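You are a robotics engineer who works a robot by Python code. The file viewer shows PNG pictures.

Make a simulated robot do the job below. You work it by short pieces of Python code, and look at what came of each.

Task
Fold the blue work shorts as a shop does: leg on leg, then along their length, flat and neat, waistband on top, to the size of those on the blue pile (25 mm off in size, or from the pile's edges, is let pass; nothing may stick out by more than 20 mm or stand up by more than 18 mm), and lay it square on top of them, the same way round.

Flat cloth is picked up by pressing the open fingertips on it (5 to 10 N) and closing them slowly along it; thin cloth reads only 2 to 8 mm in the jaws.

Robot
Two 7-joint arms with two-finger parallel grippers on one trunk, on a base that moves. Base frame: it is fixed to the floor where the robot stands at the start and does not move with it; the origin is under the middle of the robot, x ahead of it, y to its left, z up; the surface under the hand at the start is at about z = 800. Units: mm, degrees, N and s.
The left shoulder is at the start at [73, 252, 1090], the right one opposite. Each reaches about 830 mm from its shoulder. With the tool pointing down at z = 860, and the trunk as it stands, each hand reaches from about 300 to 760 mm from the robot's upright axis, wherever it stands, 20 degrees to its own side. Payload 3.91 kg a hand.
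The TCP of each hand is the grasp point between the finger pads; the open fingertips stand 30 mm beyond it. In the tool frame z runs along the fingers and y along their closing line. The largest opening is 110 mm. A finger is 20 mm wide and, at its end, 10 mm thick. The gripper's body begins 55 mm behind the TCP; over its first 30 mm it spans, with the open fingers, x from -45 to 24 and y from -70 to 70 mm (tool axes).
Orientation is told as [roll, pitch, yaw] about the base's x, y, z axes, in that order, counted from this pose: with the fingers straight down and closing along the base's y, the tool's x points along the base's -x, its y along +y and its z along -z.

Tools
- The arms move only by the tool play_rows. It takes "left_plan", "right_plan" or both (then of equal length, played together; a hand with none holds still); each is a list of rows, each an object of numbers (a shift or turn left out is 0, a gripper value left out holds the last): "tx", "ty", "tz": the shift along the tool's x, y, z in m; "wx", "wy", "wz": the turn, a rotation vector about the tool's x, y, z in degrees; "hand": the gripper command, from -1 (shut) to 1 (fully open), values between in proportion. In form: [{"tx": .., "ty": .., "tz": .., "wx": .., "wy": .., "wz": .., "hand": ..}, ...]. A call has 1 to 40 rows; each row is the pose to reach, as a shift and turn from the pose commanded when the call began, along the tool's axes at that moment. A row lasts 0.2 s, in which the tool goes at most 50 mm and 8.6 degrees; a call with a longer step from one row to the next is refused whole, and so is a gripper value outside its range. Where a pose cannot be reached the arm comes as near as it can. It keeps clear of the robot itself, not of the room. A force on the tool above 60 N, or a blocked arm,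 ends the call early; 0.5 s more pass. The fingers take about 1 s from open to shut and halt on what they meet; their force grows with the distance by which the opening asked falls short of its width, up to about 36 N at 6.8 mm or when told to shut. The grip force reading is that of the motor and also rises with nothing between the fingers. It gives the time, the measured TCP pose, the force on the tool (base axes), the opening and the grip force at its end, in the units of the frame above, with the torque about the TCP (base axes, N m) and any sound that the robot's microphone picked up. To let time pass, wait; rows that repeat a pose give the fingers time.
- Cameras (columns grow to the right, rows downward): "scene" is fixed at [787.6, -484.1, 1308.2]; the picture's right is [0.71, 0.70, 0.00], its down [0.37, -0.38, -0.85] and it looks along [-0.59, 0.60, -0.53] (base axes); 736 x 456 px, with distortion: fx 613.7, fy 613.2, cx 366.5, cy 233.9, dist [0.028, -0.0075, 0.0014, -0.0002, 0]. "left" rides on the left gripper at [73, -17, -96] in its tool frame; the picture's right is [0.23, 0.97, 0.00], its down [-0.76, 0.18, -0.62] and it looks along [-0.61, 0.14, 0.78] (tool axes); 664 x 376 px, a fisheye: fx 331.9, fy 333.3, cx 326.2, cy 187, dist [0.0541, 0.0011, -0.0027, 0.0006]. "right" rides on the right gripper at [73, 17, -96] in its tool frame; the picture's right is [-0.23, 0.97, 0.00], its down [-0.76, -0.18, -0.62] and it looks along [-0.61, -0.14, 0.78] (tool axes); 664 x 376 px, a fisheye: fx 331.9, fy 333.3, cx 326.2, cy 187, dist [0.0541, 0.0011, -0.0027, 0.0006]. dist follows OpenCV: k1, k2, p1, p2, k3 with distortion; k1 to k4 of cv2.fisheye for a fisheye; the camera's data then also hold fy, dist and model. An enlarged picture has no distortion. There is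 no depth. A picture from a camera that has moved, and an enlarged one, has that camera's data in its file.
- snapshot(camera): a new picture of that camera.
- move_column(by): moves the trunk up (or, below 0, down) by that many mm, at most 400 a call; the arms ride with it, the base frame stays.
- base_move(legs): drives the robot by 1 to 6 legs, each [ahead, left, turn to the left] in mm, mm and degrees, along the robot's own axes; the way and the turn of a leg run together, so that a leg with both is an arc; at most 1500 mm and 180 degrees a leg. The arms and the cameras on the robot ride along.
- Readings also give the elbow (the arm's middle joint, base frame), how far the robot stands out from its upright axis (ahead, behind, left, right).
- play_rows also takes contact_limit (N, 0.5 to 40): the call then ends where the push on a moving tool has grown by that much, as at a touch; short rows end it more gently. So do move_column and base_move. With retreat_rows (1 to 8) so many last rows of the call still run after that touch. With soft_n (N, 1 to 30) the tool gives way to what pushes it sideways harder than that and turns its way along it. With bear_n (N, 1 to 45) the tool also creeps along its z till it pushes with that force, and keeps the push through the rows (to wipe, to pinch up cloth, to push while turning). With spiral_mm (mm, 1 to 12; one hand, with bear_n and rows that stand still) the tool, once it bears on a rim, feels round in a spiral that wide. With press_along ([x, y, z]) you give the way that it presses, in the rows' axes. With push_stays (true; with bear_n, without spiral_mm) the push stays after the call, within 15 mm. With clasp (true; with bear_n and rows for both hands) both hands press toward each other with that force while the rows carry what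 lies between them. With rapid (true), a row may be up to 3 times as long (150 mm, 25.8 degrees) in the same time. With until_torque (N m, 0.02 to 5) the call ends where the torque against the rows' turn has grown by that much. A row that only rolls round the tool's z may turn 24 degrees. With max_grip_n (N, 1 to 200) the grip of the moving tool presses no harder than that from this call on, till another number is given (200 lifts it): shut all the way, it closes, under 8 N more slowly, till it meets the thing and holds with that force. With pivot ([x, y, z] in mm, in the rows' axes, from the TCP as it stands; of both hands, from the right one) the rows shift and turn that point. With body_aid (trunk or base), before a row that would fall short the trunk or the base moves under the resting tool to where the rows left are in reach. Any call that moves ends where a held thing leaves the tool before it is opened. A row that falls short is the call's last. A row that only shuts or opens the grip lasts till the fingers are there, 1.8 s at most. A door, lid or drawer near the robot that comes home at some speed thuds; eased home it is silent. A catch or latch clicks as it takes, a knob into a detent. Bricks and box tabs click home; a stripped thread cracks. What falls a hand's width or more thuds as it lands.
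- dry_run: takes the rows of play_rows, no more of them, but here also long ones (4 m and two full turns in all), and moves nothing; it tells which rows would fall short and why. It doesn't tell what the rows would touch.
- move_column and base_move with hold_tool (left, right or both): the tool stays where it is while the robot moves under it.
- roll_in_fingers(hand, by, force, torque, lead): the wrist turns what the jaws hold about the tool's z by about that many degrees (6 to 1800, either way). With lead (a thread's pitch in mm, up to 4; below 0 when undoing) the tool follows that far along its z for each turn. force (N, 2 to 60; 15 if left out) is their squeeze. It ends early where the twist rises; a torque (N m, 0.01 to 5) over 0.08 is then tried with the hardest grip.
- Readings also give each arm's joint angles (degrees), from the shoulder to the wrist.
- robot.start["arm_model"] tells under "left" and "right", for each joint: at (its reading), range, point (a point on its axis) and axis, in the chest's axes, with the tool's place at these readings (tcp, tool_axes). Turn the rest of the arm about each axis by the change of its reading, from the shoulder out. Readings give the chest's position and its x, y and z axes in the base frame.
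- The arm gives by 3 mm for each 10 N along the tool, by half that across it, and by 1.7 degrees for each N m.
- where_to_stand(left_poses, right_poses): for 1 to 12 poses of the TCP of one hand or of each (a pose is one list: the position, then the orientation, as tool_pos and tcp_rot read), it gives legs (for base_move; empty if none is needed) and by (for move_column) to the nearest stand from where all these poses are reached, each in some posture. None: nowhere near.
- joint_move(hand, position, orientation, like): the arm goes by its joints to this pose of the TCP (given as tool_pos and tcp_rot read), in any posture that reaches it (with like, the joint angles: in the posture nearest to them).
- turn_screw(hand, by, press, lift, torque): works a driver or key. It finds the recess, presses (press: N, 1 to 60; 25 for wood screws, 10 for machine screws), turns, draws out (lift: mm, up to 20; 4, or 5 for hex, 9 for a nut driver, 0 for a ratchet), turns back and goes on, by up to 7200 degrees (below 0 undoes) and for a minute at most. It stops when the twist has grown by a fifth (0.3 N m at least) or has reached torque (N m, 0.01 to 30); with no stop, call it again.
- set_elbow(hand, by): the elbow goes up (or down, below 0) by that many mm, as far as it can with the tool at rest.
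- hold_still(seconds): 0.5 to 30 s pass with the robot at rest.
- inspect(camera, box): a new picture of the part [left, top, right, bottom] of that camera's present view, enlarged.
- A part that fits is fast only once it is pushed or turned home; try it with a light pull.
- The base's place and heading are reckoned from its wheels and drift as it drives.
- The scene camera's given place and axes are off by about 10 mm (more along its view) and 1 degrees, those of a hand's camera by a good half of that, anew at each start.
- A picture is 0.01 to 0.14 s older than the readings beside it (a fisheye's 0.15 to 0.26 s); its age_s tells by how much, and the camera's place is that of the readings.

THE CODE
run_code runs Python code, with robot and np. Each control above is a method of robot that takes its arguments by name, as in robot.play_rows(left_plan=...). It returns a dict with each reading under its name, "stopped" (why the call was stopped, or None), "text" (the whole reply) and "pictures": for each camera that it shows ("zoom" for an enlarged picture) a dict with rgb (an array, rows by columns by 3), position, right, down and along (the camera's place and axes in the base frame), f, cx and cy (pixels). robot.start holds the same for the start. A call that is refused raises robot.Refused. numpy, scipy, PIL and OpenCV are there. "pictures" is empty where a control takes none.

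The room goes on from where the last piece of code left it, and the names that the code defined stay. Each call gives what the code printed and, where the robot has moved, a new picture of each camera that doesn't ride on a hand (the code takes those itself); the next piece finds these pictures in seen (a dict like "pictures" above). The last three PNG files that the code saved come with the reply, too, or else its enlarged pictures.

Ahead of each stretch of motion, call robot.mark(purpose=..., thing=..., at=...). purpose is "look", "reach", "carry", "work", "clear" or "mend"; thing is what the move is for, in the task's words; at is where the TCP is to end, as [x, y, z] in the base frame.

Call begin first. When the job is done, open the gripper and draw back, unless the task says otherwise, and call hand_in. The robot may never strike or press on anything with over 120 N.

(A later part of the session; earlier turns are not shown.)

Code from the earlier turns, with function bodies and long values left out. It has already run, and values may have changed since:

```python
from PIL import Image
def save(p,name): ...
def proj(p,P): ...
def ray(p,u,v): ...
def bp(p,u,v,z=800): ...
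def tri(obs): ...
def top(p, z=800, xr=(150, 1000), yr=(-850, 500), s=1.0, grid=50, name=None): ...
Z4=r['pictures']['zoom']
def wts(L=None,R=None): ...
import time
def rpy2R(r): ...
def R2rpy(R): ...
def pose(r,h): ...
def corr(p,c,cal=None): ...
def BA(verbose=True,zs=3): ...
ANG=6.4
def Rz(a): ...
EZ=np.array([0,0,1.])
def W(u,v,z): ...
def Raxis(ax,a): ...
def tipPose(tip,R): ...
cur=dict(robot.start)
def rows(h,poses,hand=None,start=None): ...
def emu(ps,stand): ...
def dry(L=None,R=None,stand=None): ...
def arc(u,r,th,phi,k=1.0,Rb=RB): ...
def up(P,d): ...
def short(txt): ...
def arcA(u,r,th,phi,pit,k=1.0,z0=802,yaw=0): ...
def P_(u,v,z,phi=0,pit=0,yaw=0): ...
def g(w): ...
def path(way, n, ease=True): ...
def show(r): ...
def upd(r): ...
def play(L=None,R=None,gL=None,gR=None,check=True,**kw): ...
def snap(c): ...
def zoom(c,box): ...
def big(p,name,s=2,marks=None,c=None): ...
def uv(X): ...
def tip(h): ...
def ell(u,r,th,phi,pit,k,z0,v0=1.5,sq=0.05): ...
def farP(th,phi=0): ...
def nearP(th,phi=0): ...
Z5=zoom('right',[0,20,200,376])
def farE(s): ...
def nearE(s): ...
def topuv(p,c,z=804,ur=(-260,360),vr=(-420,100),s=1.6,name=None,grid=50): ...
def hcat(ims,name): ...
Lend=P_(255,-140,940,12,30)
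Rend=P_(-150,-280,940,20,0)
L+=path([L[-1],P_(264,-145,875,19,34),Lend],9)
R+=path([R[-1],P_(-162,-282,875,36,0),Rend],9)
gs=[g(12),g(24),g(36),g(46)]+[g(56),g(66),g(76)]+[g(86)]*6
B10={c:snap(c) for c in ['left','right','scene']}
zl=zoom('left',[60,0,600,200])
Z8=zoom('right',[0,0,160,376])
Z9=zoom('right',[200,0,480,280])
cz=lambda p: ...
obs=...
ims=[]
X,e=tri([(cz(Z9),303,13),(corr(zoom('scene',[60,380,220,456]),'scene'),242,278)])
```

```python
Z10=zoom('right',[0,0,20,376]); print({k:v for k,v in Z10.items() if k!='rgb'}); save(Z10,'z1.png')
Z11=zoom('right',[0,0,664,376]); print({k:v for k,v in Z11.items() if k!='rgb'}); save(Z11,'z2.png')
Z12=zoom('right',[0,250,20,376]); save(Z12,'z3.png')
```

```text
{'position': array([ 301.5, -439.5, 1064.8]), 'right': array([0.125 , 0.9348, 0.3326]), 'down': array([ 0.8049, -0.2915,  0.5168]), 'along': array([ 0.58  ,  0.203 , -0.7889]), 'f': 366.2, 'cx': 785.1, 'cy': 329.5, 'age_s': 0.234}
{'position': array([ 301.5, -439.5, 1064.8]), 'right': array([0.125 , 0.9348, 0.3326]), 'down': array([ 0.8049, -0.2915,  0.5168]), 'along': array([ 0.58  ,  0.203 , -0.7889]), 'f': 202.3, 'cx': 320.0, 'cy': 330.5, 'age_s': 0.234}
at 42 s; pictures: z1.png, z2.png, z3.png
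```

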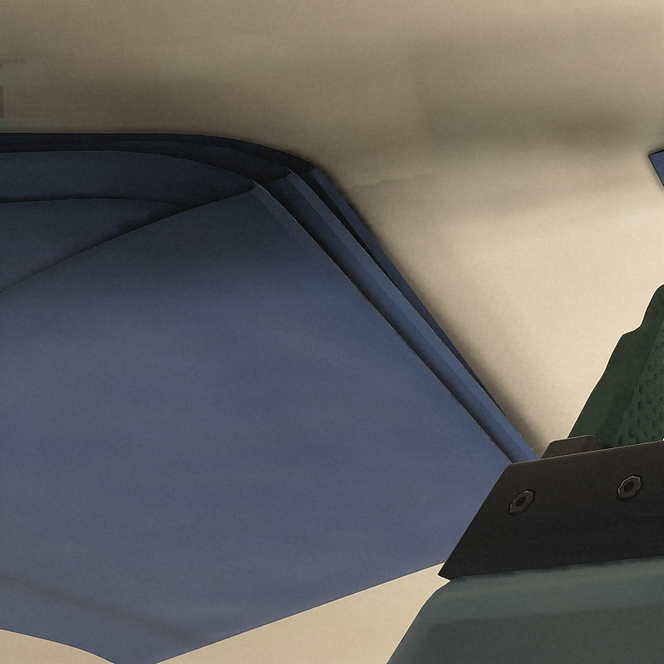

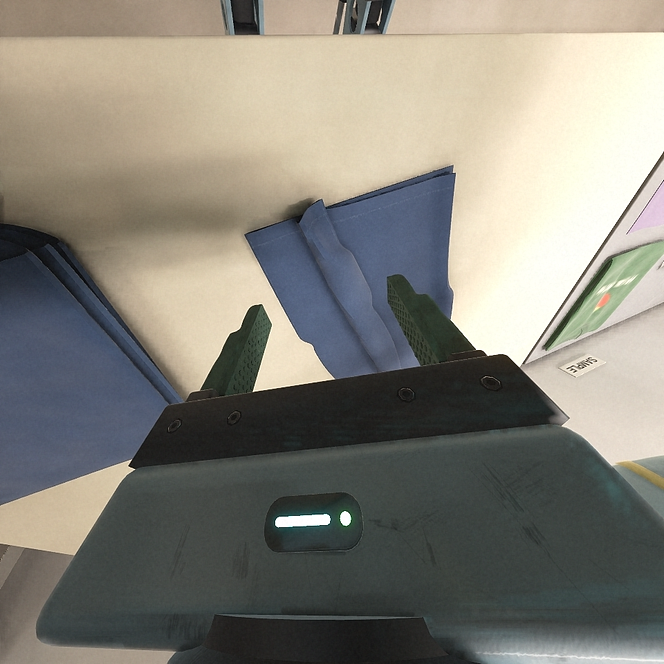

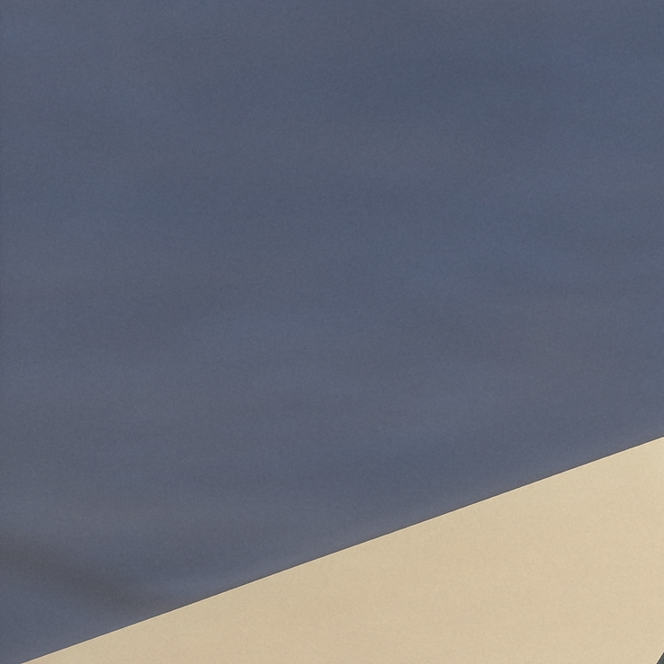

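```python
def Pw(tipxyz,yaw,tilt=0,ax=None,lean=0):
    # yaw about z; tilt: fingers swing toward the waist direction (ax = waist direction)
    R=rpy2R([0,0,yaw])
    if ax is not None:
        side=np.cross(EZ,ax)   # left of the waist direction
        R=Raxis(side,-tilt)@Raxis(ax,lean)@R
    return tipPose(tipxyz,R)
PA=-92.3; DP=Rz(PA)[:,0]; SP=np.cross(EZ,DP)
F0=np.array([582,-606,0.])  # pile corner: cross fold x centre fold
def PP(a,s,z): return F0+a*DP+s*SP+z*EZ
def layL(a,z,t): return Pw(PP(a,-40,z),PA+90,t,DP)
def layR(a,z,t): return Pw(PP(a,-250,z),PA-90,t,DP)
def pinL(z,u=32,v=-42): return Pw(W(u,v,z),ANG+90)
def pinR(z,u=32,v=-252): return Pw(W(u,v,z),ANG-90)
def dry2(seq):
    L=[];R=[]
    for st_,l,r_ in seq: L+=emu([l],st_); R+=emu([r_],st_)
    return dry(L,R)
lay=[(330,1090,25),(260,1045,35),(180,985,48),(100,915,60),(45,865,66),(-30,900,66)]
S3=(90,-280,-5)
pre=[(S3,pinL(900),pinR(900)),(S3,pinL(806),pinR(806)),(S3,pinL(1080),pinR(1080))]
print(dry2(pre))
for S4 in [(x,y,h) for h in (-30,-45,-60,-75) for x in (90,) for y in (-200,-280,-360,-440)]:
    print(S4,short(dry2(pre+[(S4,layL(*q),layR(*q)) for q in lay])))
```

```text
left hand would fall short: row 2 (row 2: joint 3, 7 at its end (1 is at the shoulder); short by 33.0 mm and 0.0 degrees; another posture of the arm reaches the last pose; with body_aid the robot looks for a place from which the rows are in reach)
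(90, -200, -30) {'l': ('2, 4, 5, 6, 7', ' the shoulder)')}
(90, -280, -30) {'l': ('2, 4, 5, 6', ' the shoulder)'), 'r': ('9', "e robot's body")}
(90, -360, -30) {'l': ('2, 4, 5', ' the shoulder)'), 'r': ('8, 9', "e robot's body")}
(90, -440, -30) {'l': ('2, 4, 5', ' the shoulder)'), 'r': ('7, 8, 9', "e robot's body")}
(90, -200, -45) {'l': ('2, 4, 5, 6', ' the shoulder)'), 'r': ('9', "e robot's body")}
(90, -280, -45) {'l': ('2, 4, 5', ' the shoulder)'), 'r': ('8, 9', "e robot's body")}
(90, -360, -45) {'l': ('2, 4', ' the shoulder)'), 'r': ('8, 9', "e robot's body")}
(90, -440, -45) {'l': ('2', ' the shoulder)'), 'r': ('7, 8, 9', "e robot's body")}
(90, -200, -60) {'l': ('2, 4, 5', ' the shoulder)'), 'r': ('9', "e robot's body")}
(90, -280, -60) {'l': ('2, 4', ' the shoulder)'), 'r': ('8, 9', "e robot's body")}
(90, -360, -60) {'l': ('2, 9', ' the shoulder)'), 'r': ('7, 8, 9', "e robot's body")}
(90, -440, -60) {'l': ('2, 7, 8, 9', ' the shoulder)'), 'r': ('6, 7, 8, 9', "e robot's body")}
(90, -200, -75) {'l': ('2, 4', ' the shoulder)'), 'r': ('4, 5, 8, 9', "e robot's body")}
(90, -280, -75) {'l': ('2, 9', ' the shoulder)'), 'r': ('4, 5, 7, 8, 9', "e robot's body")}
(90, -360, -75) {'l': ('2, 7, 8, 9', ' the shoulder)'), 'r': ('4, 6, 7, 8, 9', "e robot's body")}
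(90, -440, -75) {'l': ('2, 7, 8, 9', ' the shoulder)'), 'r': ('5, 6, 7, 8, 9', "e robot's body")}
at 42 s; pictures: scene
```

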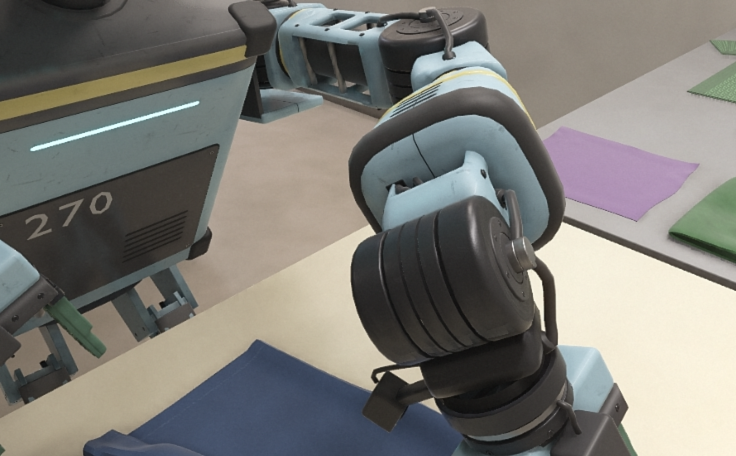

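```python
AM=robot.start['arm_model']
def fk(h,q):
    m=AM[h]; R=np.eye(3); t=np.zeros(3); pts=[]
    for i in range(7):
        p=np.array(m['point'][i]); a=np.array(m['axis'][i]); pts.append(R@p+t)
        Q=Raxis(a,q[i]-m['at'][i]); t=R@(p-Q@p)+t; R=R@Q
    return R@np.array(m['tcp'])+t, R@np.array(m['tool_axes']).T, pts
CP=np.array(cur['chest position']); CA=np.array(cur['chest axes']).T
for h in ('left','right'):
    q=np.array(cur[h+'_joint angles']); p,R,_=fk(h,q); print(h,CP+CA@p,R2rpy(CA@R)); q[6]+=20; p,R,_=fk(h,q); print('  j7+20',R2rpy(CA@R))
YL,YR=-90,90
def layL(a,z,t): return Pw(PP(a,-40,z),PA+YL,t,DP)
def layR(a,z,t): return Pw(PP(a,-250,z),PA+YR,t,DP)
def pinL(z,u=32,v=-42): return Pw(W(u,v,z),ANG+YL)
def pinR(z,u=32,v=-252): return Pw(W(u,v,z),ANG+YR)
for YL,YR in [(-90,90),(-90,-90)]:
    pre=[(S3,pinL(900),pinR(900)),(S3,pinL(806),pinR(806)),(S3,pinL(1080),pinR(1080))]
    print(YL,YR,dry2(pre))
    for S4 in [(x,y,h) for h in (-20,-35,-50,-65) for x in (90,) for y in (-120,-200,-280,-360)]:
        print(S4,short(dry2(pre+[(S4,layL(*q),layR(*q)) for q in lay])))
```

```text
left [ 742.42075527 -226.79852562  965.48359059] [ 13.71279555 -29.45916581  -0.64869494]
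  j7+20 [  1.74362268 -32.19068051  22.46928571]
right [ 370.79401691 -415.21437331  967.98189038] [20.09286575  0.46102865  6.49214512]
  j7+20 [ 18.82004222   7.18412279 -12.39738202]
-90 90 right hand would fall short: row 1, 2, 3 (row 1: joint 7 at its end (1 is at the shoulder); short by 50.0 mm and 24.0 degrees; another posture of the arm reaches the last pose; with body_aid the robot looks for a place from which the rows are in reach)
(90, -120, -20) {'l': ('4, 5, 6, 7, 8', ' the other arm'), 'r': ('1, 2, 3, 4, 5, 6', ' the shoulder)')}
(90, -200, -20) {'l': ('4, 5, 6, 7', ' the other arm'), 'r': ('1, 2, 3, 4, 5', ' the shoulder)')}
(90, -280, -20) {'l': ('4, 5, 6', "e robot's body"), 'r': ('1, 2, 3, 4', ' the shoulder)')}
(90, -360, -20) {'l': ('4, 5, 6', "e robot's body"), 'r': ('1, 2, 3, 4, 5, 9', ' the shoulder)')}
(90, -120, -35) {'l': ('4, 5, 6, 7', "e robot's body"), 'r': ('1, 2, 3, 4, 5, 6', ' the shoulder)')}
(90, -200, -35) {'l': ('4, 5, 6', "e robot's body"), 'r': ('1, 2, 3, 4, 5', ' the shoulder)')}
(90, -280, -35) {'l': ('4, 5, 6', "e robot's body"), 'r': ('1, 2, 3, 4, 9', ' the shoulder)')}
(90, -360, -35) {'l': ('4, 5', "e robot's body"), 'r': ('1, 2, 3, 4, 8, 9', ' the shoulder)')}
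(90, -120, -50) {'l': ('4, 5, 6', "e robot's body"), 'r': ('1, 2, 3, 4, 5, 6', ' the shoulder)')}
(90, -200, -50) {'l': ('4, 5, 6', "e robot's body"), 'r': ('1, 2, 3, 4, 5, 9', ' the shoulder)')}
(90, -280, -50) {'l': ('4, 5', 'm is stretched'), 'r': ('1, 2, 3, 4, 8, 9', ' the shoulder)')}
(90, -360, -50) {'l': ('4', "e robot's body"), 'r': ('1, 2, 3, 4, 7, 8, 9', ' the shoulder)')}
(90, -120, -65) {'l': ('4, 5, 6', 'm is stretched'), 'r': ('1, 2, 3, 4, 5, 6', ' the shoulder)')}
(90, -200, -65) {'l': ('4, 5', 'm is stretched'), 'r': ('1, 2, 3, 4, 5, 6, 9', ' the shoulder)')}
(90, -280, -65) {'l': ('4', 'm is stretched'), 'r': ('1, 2, 3, 4, 5, 7, 8, 9', ' the shoulder)')}
(90, -360, -65) {'l': ('9', ' the shoulder)'), 'r': ('1, 2, 3, 4, 7, 8, 9', ' the shoulder)')}
-90 -90 every row is in reach
(90, -120, -20) {'l': ('4, 5, 6, 7, 8', "e robot's body")}
(90, -200, -20) {'l': ('4, 5, 6, 7', "e robot's body")}
(90, -280, -20) {'l': ('4, 5, 6', "e robot's body")}
(90, -360, -20) {'l': ('4, 5, 6', "e robot's body"), 'r': ('4, 5, 9', ' the shoulder)')}
(90, -120, -35) {'l': ('4, 5, 6, 7', "e robot's body")}
(90, -200, -35) {'l': ('4, 5, 6', "e robot's body")}
(90, -280, -35) {'l': ('4, 5, 6', "e robot's body"), 'r': ('9', "e robot's body")}
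(90, -360, -35) {'l': ('4, 5', "e robot's body"), 'r': ('8, 9', "e robot's body")}
(90, -120, -50) {'l': ('4, 5, 6', "e robot's body"), 'r': ('4', 'm is stretched')}
(90, -200, -50) {'l': ('4, 5, 6', "e robot's body"), 'r': ('9', "e robot's body")}
(90, -280, -50) {'l': ('4, 5', 'm is stretched'), 'r': ('8, 9', "e robot's body")}
(90, -360, -50) {'l': ('4', "e robot's body"), 'r': ('7, 8, 9', "e robot's body")}
(90, -120, -65) {'l': ('4, 5, 6', 'm is stretched'), 'r': ('4, 5', 'm is stretched')}
(90, -200, -65) {'l': ('4, 5', 'm is stretched'), 'r': ('4, 9', "e robot's body")}
(90, -280, -65) {'l': ('4', 'm is stretched'), 'r': ('8, 9', "e robot's body")}
(90, -360, -65) {'l': ('9', ' the shoulder)'), 'r': ('7, 8, 9', "e robot's body")}
at 42 s; pictures: scene
```

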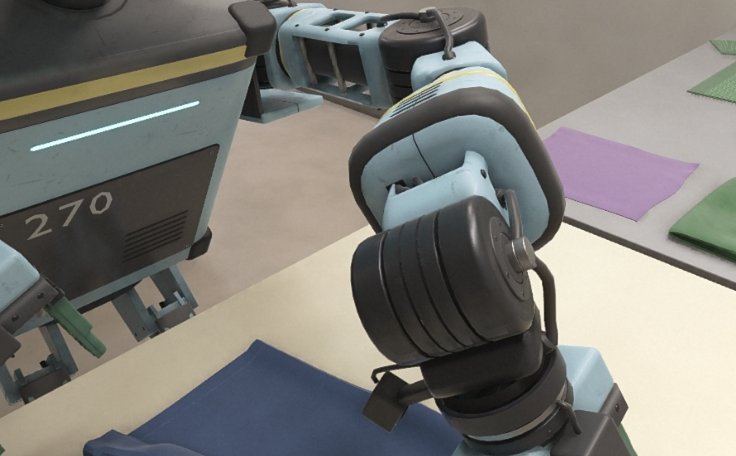

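```python
YL,YR=-90,-90
pre=[(S3,pinL(900),pinR(900)),(S3,pinL(1080),pinR(1080))]
lay=[(285,1085,52),(225,1035,56),(160,975,60),(95,915,64),(45,868,66),(-10,895,64)]
t=time.time()
for S4 in [(x,y,h) for h in (-35,-45,-55,-65) for x in (50,100) for y in (-200,-260,-320,-380)]:
    print(S4,short(dry2(pre+[(S4,layL(*q),layR(*q)) for q in lay])))
print(time.time()-t)
```

```text
(50, -200, -35) {'l': ('3, 4, 5', "e robot's body")}
(50, -260, -35) {'l': ('3, 4', "e robot's body")}
(50, -320, -35) {'l': ('3', "e robot's body"), 'r': ('7, 8', "e robot's body")}
(50, -380, -35) {'r': ('6, 7, 8', "e robot's body")}
(100, -200, -35) {'l': ('3, 4', "e robot's body")}
(100, -260, -35) {'l': ('3, 4', "e robot's body")}
(100, -320, -35) {'r': ('8', "e robot's body")}
(100, -380, -35) {'r': ('7, 8', "e robot's body")}
(50, -200, -45) {'l': ('3, 4', "e robot's body")}
(50, -260, -45) {'l': ('3', 'm is stretched'), 'r': ('8', "e robot's body")}
(50, -320, -45) {'r': ('7, 8', "e robot's body")}
(50, -380, -45) {'r': ('6, 7, 8', "e robot's body")}
(100, -200, -45) {'l': ('3, 4', "e robot's body")}
(100, -260, -45) {'r': ('8', "e robot's body")}
(100, -320, -45) {'r': ('7, 8', "e robot's body")}
(100, -380, -45) {'r': ('6, 7, 8', "e robot's body")}
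(50, -200, -55) {'l': ('3', 'm is stretched'), 'r': ('8', "e robot's body")}
(50, -260, -55) {'r': ('7, 8', "e robot's body")}
(50, -320, -55) {'r': ('6, 7, 8', "e robot's body")}
(50, -380, -55) {'r': ('5, 6, 7, 8', "e robot's body")}
(100, -200, -55) {'r': ('8', "e robot's body")}
(100, -260, -55) {'r': ('7, 8', "e robot's body")}
(100, -320, -55) {'r': ('6, 7, 8', "e robot's body")}
(100, -380, -55) {'l': ('8', ' the shoulder)'), 'r': ('6, 7, 8', "e robot's body")}
(50, -200, -65) {'r': ('7, 8', "e robot's body")}
(50, -260, -65) {'r': ('6, 7, 8', "e robot's body")}
(50, -320, -65) {'r': ('5, 6, 7, 8', "e robot's body")}
(50, -380, -65) {'r': ('4, 5, 6, 7, 8', "e robot's body")}
(100, -200, -65) {'r': ('8', "e robot's body")}
(100, -260, -65) {'r': ('7, 8', "e robot's body")}
(100, -320, -65) {'l': ('8', ' the shoulder)'), 'r': ('6, 7, 8', "e robot's body")}
(100, -380, -65) {'l': ('7, 8', ' the shoulder)'), 'r': ('5, 6, 7, 8', "e robot's body")}
18.797290325164795
at 42 s; pictures: scene
```

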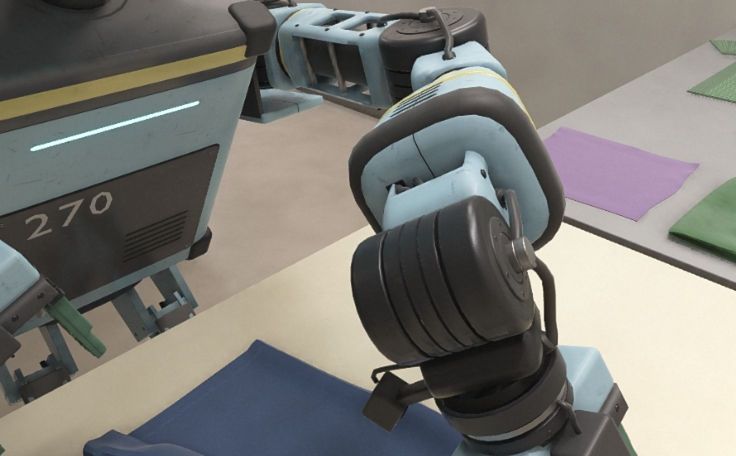

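```python
FA=14.3; NO=np.array([np.sin(np.radians(FA)),-np.cos(np.radians(FA))])
def swp(u0,v0,d,z,phi=0):
    u,v=np.array([u0,v0])+d*NO
    Rb=rpy2R([0,0,ANG+FA-90]); ax=Rz(ANG+FA)[:,0]
    return tipPose(W(u,v,z),Raxis(ax,phi)@Rb)
for ph in (0,-8,-14):
    print(ph,short(dry([swp(138,-92,0,860),swp(138,-92,0,811),swp(138,-92,70,811,ph/2),swp(138,-92,135,812,ph),swp(138,-92,140,860,ph)],[swp(-82,-155,0,860),swp(-82,-155,0,811),swp(-82,-155,65,811),swp(-82,-155,125,811),swp(-82,-155,130,860)])))
print(short(dry([pinL(860),pinL(806),pinL(1085)],[pinR(860),pinR(806),pinR(1085)])))
```

```text
0 {'l': ('4, 5', "e robot's body")}
-8 {}
-14 {}
{}
at 42 s; pictures: scene
```

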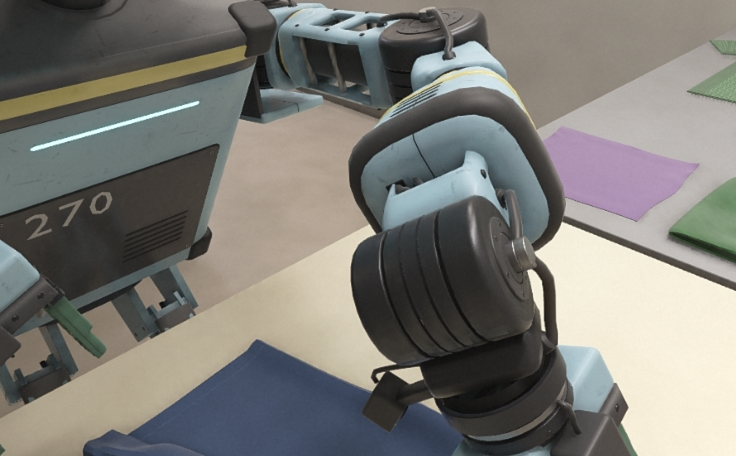

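```python
robot.mark(purpose='mend',thing='blue work shorts: smooth out the turned-back side seam',at=swp(-82,-155,125,811)[0].tolist())
L=path([pose(cur,'left'),swp(142,-90,0,865,-7),swp(138,-90,0,813.5,-9)],20)
R=path([pose(cur,'right'),swp(-85,-155,0,865),swp(-82,-153,0,812)],20)
r=play(L,R,1,1)
B11={c:snap(c) for c in ['left','right','scene']}
big(B11['right'],'r.png',1.8); big(B11['left'],'l.png',1.8)
```

```text
stopped None
time 46.4
robot x, y, heading [49.2, -240.2, -0.3]
left_tool_pos [632.0, -181.0, 842.8]
left_tcp_rot [0.0, -8.9, -69.1]
left_contact_force [0.1, 0.0, 0.1]
left_gripper_width 110.0
left_grip_force 0.0
left_joint angles [115.8, 20.1, -94.8, 80.3, 88.4, -74.4, -8.6]
right_tool_pos [422.1, -271.1, 841.9]
right_tcp_rot [-0.2, 0.0, -69.3]
right_contact_force [-0.1, 0.4, 0.1]
right_gripper_width 110.0
right_grip_force 0.0
right_joint angles [119.9, 19.0, -101.5, 118.8, -95.6, 80.0, -10.6]
at 46 s; pictures: scene, r.png, l.png
```

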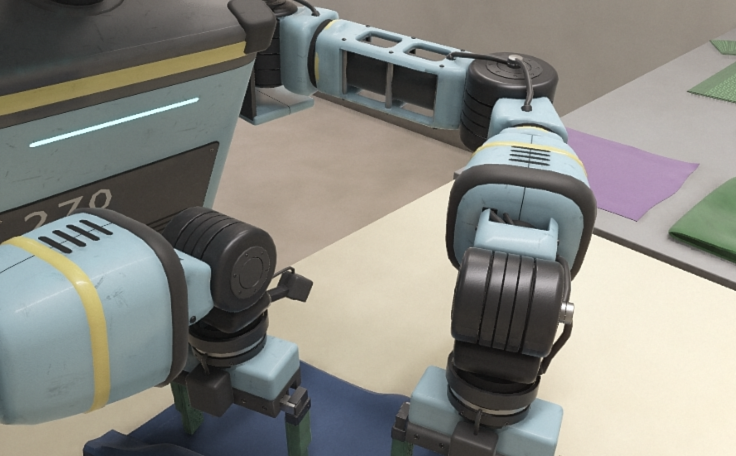

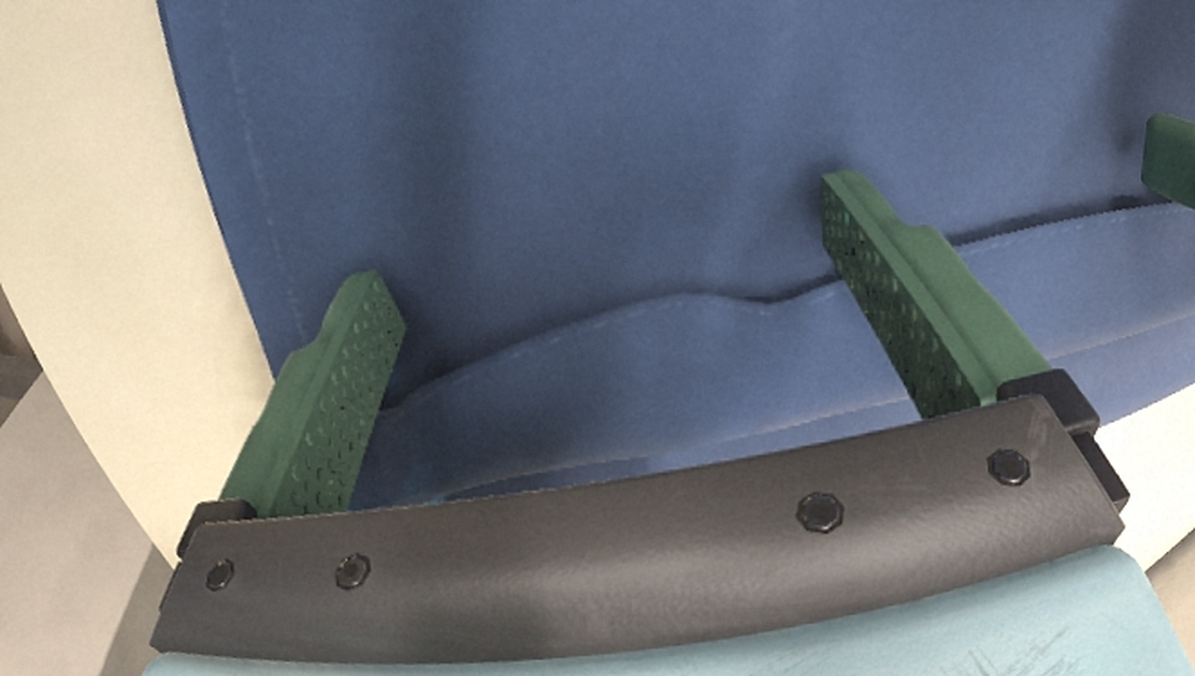

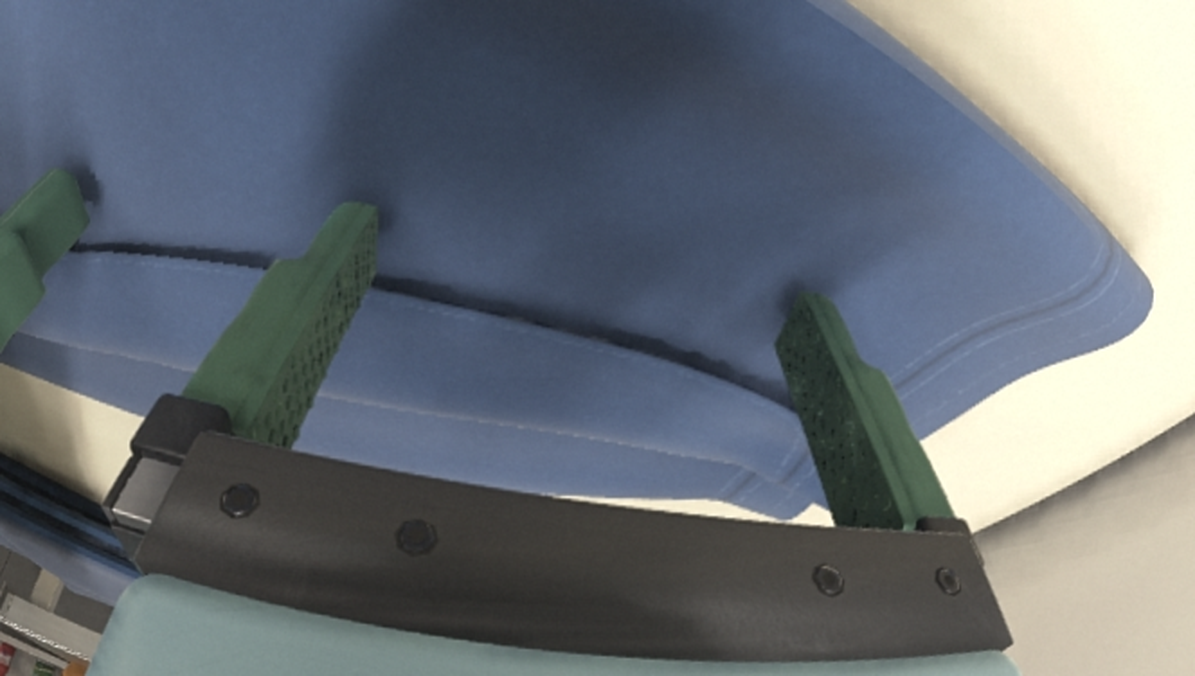

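```python
L=path([swp(138,-90,0,812,-9),swp(138,-90,10,811.5,-9),swp(138,-90,135,811.5,-9)],13)
R=path([swp(-82,-153,0,811),swp(-82,-153,10,810,0),swp(-82,-153,128,810)],13)
r=play(L,R,1,1)
B12={c:snap(c) for c in ['left','right','scene']}
big(B12['right'],'r.png',1.8); big(B12['left'],'l.png',1.8)
```

```text
stopped None
time 49.5
robot x, y, heading [49.1, -240.3, -0.3]
left_tool_pos [680.6, -305.5, 842.0]
left_tcp_rot [-0.4, -9.0, -69.1]
left_contact_force [-0.2, 0.1, -0.2]
left_gripper_width 110.0
left_grip_force 0.0
left_joint angles [114.5, -8.4, -92.3, 40.1, 91.0, -76.4, -20.8]
right_tool_pos [468.0, -391.1, 839.8]
right_tcp_rot [-0.1, -0.1, -69.2]
right_contact_force [-0.6, 0.4, -0.2]
right_gripper_width 110.0
right_grip_force 0.0
right_joint angles [123.0, 39.8, -105.0, 121.7, -95.3, 77.8, -28.7]
at 49 s; pictures: scene, r.png, l.png
```

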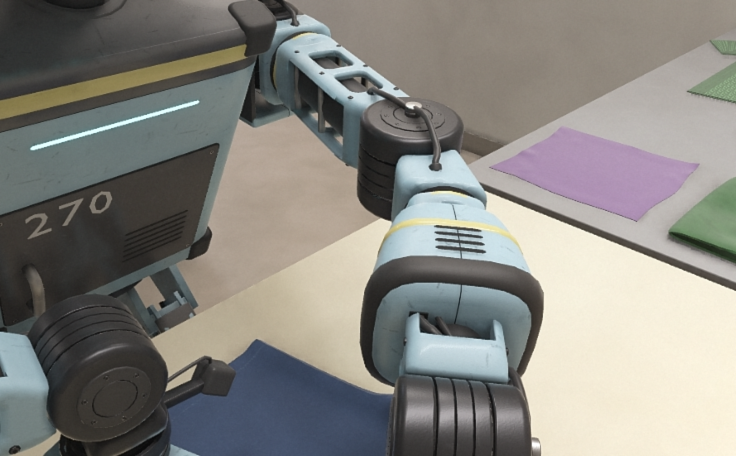

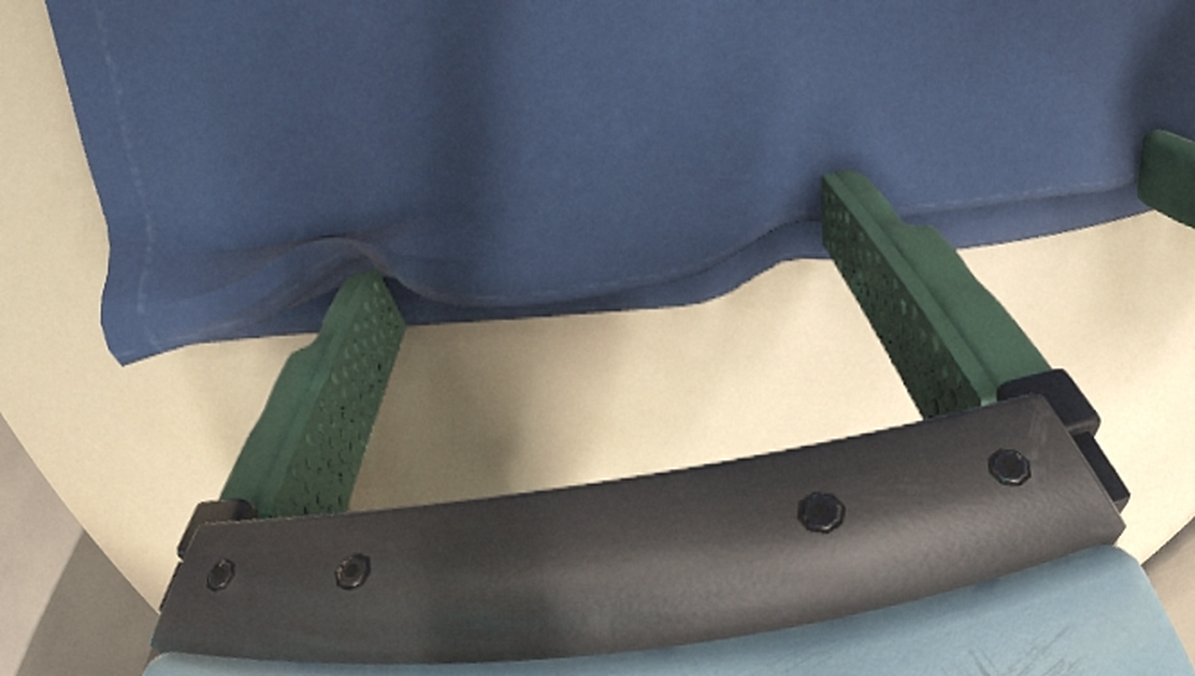

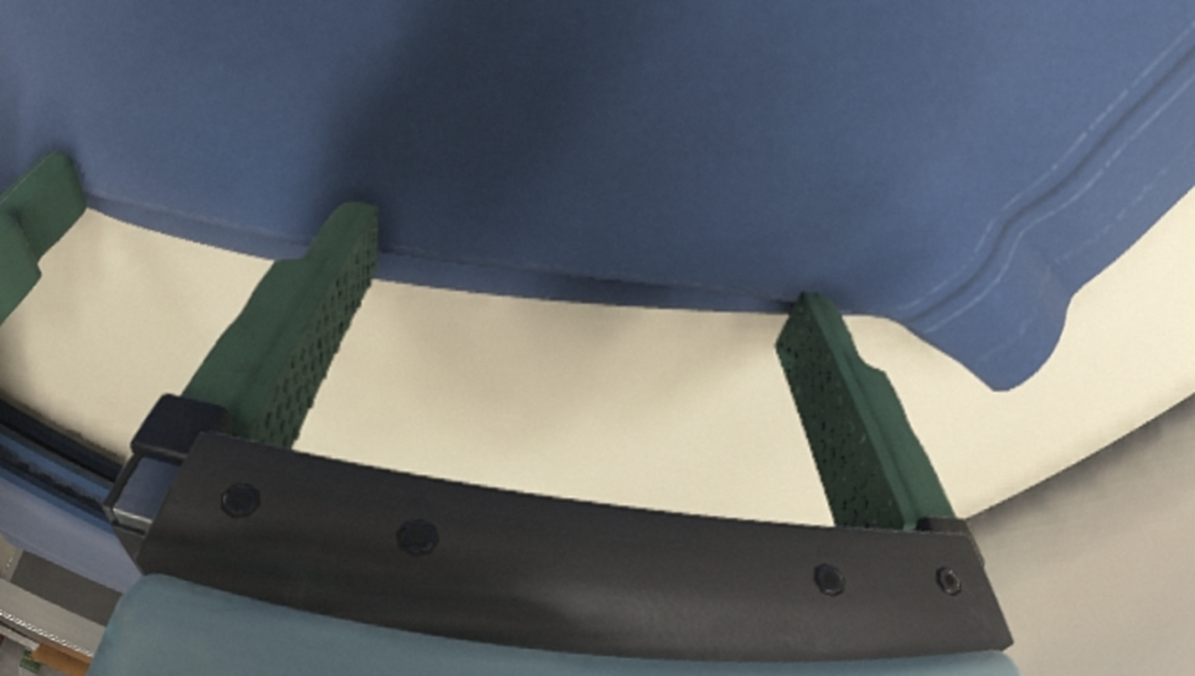

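```python
robot.mark(purpose='reach',thing='blue work shorts: the line of the cross fold',at=pinR(806,32,-246)[0].tolist())
L=path([pose(cur,'left'),swp(138,-90,136,850,-9),Pw(W(110,-110,900),ANG-83),pinL(890)],17)
R=path([pose(cur,'right'),swp(-82,-153,147,812),swp(-82,-153,150,850),Pw(W(-20,-280,890),ANG-83),pinR(890,32,-250)],17)
r=play(L,R,1,1)
B13={c:snap(c) for c in ['left','right','scene']}
zl=zoom('left',[0,0,664,376]); zr=zoom('right',[0,0,664,376])
hcat([topuv(B13['right'],'right',s=1.4,z=808),topuv(B13['left'],'left',s=1.4,z=808)],'t1.png')
hcat([topuv(zr,'right',s=1.4,z=808),topuv(zl,'left',s=1.4,z=808)],'t2.png')
big(B13['right'],'r.png',1.8)
```

```text
stopped None
time 53.3
robot x, y, heading [49.1, -240.3, -0.3]
left_tool_pos [522.2, -148.3, 918.4]
left_tcp_rot [0.6, 0.0, -83.7]
left_contact_force [-0.1, -0.1, 0.0]
left_gripper_width 110.0
left_grip_force 0.0
left_joint angles [125.8, 28.9, -94.3, 107.5, 93.6, -86.9, -5.3]
right_tool_pos [546.5, -355.9, 920.8]
right_tcp_rot [0.2, 0.1, -83.7]
right_contact_force [-0.4, -0.2, -0.2]
right_gripper_width 110.0
right_grip_force 0.1
right_joint angles [129.1, 30.7, -98.5, 103.3, -83.5, 84.3, -24.7]
at 53 s; pictures: scene, t1.png, t2.png, r.png
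```

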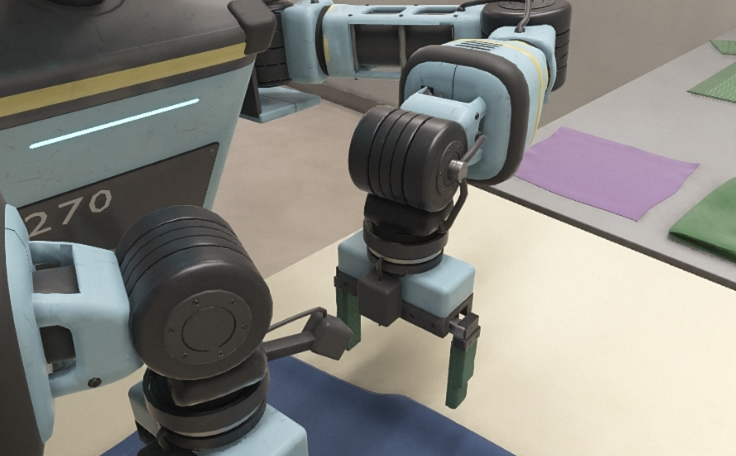

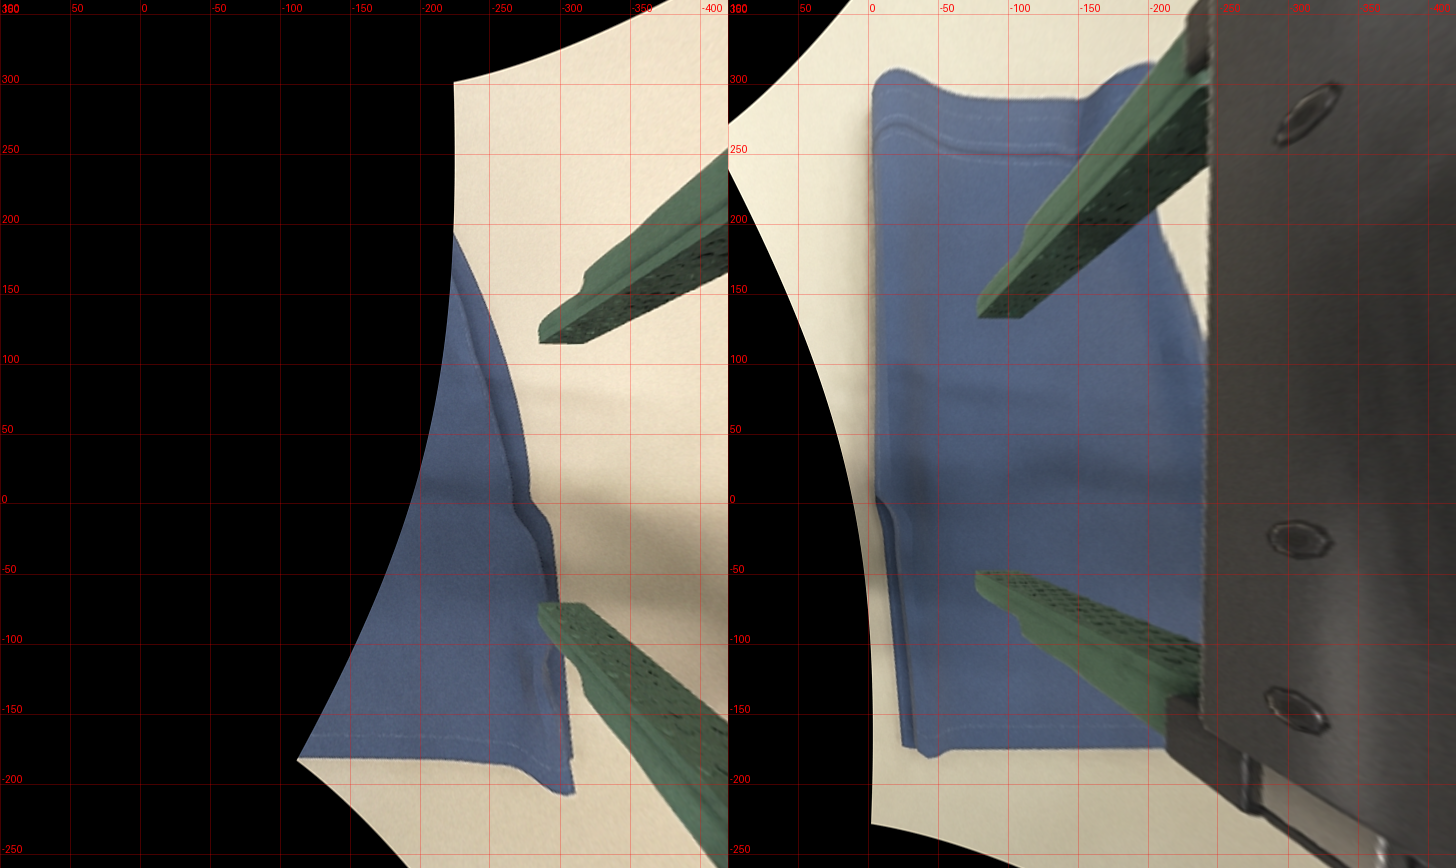

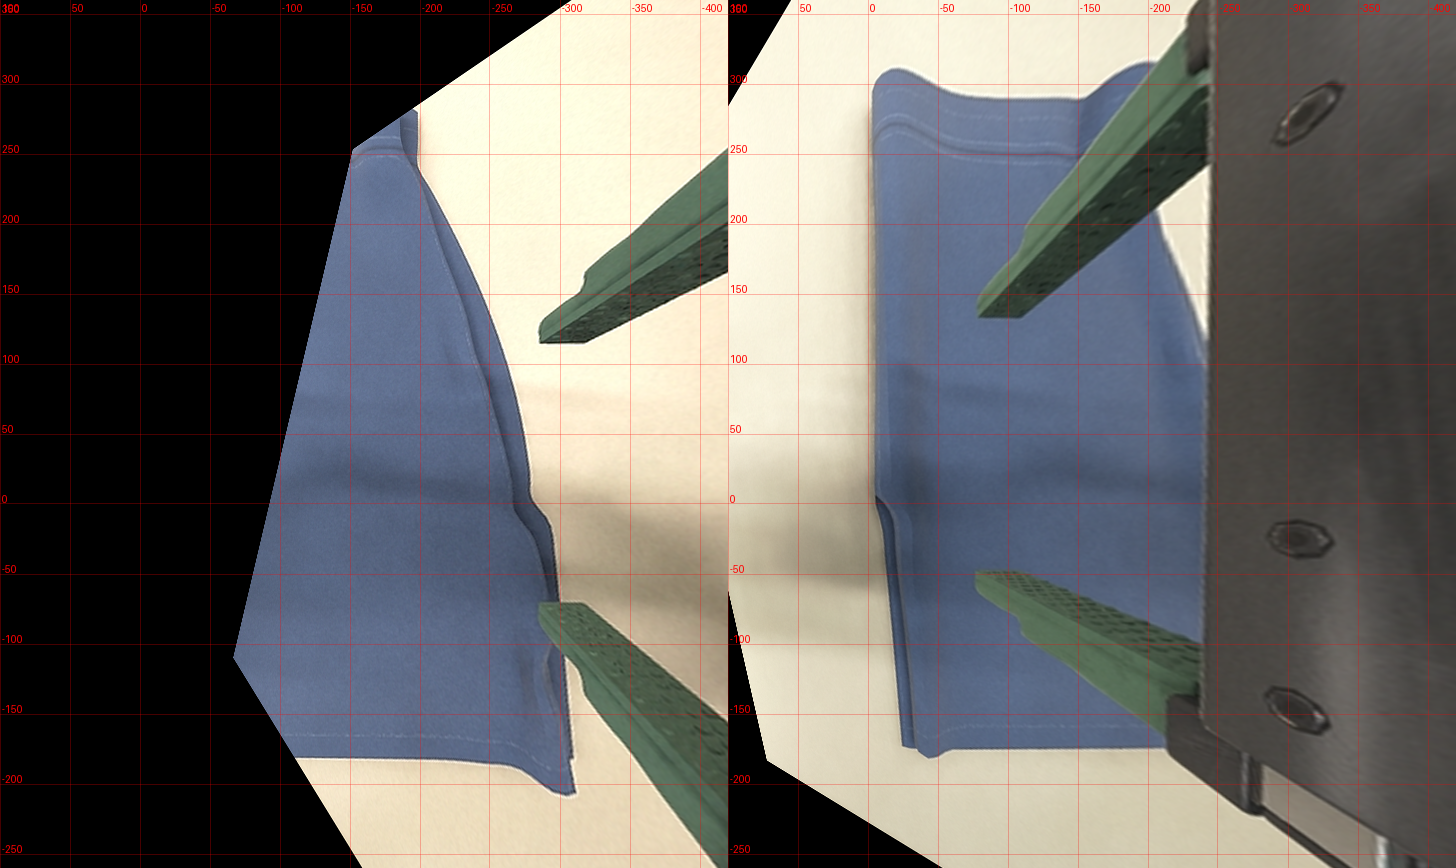

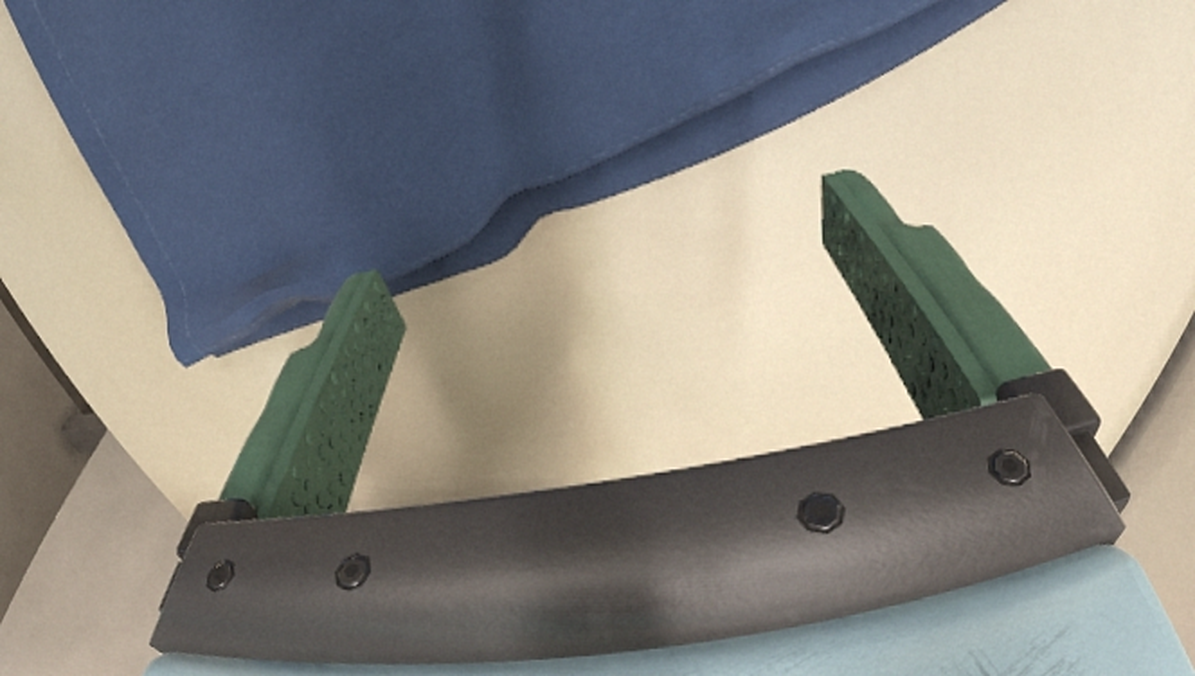

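```python
uM=35
L=path([pose(cur,'left'),pinL(850,uM,-39),pinL(815,uM,-38)],7); R=path([pose(cur,'right'),pinR(850,uM,-232),pinR(815,uM,-230)],7)
r=play(L,R,g(92),g(92))
r=upd(robot.play_rows(left_plan=[{}]*5,right_plan=[{}]*5,bear_n=9)); show(r)
print(uv(tip('left')),uv(tip('right')))
B14={c:snap(c) for c in ['left','right','scene']}
robot.mark(purpose='work',thing='blue work shorts: pinch up the cross fold',at=pose(cur,'right')[0].tolist())
pl=[dict(hand=g(w),tz=1e-5*(i+1)) for i,w in enumerate([85,78,71,64,57])]
r=upd(robot.play_rows(left_plan=pl,right_plan=pl,bear_n=9)); show(r)
B15={c:snap(c) for c in ['left','right','scene']}
big(B14['right'],'r0.png',1.8); big(B15['right'],'r.png',1.8); big(B15['left'],'l.png',1.8)
```

```text
stopped None
time 55.1
robot x, y, heading [49.1, -240.3, -0.3]
left_tool_pos [525.7, -144.5, 845.6]
left_tcp_rot [-0.1, 0.2, -83.8]
left_contact_force [-0.1, 0.1, 0.1]
left_gripper_width 92.0
left_grip_force 0.2
left_joint angles [119.8, 28.6, -99.1, 105.7, 87.1, -81.3, -6.3]
right_tool_pos [547.1, -334.4, 844.9]
right_tcp_rot [0.2, 0.1, -83.7]
right_contact_force [-0.2, 0.1, 0.1]
right_gripper_width 92.0
right_grip_force 0.1
right_joint angles [123.0, 26.5, -103.1, 100.8, -90.0, 77.6, -22.4]
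stopped None
time 56.5
robot x, y, heading [49.1, -240.2, -0.3]
left_tool_pos [526.1, -144.3, 832.1]
left_tcp_rot [0.0, 0.0, -83.4]
left_contact_force [-0.3, 1.2, 8.1]
left_gripper_width 92.0
left_grip_force 0.0
left_joint angles [118.2, 28.5, -99.7, 105.0, 85.5, -80.2, -6.2]
right_tool_pos [546.8, -334.0, 831.7]
right_tcp_rot [-0.1, 0.2, -83.8]
right_contact_force [-0.2, -1.4, 10.8]
right_gripper_width 92.0
right_grip_force 0.1
right_joint angles [121.5, 26.1, -103.7, 99.8, -91.0, 76.7, -22.7]
[ 35.3 -38.3 802.1] [  34.6 -229.   801.7]
stopped None
time 59.3
robot x, y, heading [49.2, -240.2, -0.3]
left_tool_pos [525.8, -144.8, 831.8]
left_tcp_rot [0.2, -0.3, -83.8]
left_contact_force [-1.0, 0.0, 10.2]
left_gripper_width 55.4
left_grip_force 1.1
left_joint angles [118.1, 28.5, -99.6, 105.2, 85.2, -80.0, -6.3]
right_tool_pos [546.9, -333.5, 831.8]
right_tcp_rot [0.1, 0.0, -83.8]
right_contact_force [0.9, 1.1, 9.8]
right_gripper_width 57.4
right_grip_force 0.0
right_joint angles [121.5, 26.0, -103.7, 99.9, -91.2, 76.9, -22.5]
at 59 s; pictures: scene, r0.png, r.png, l.png
```

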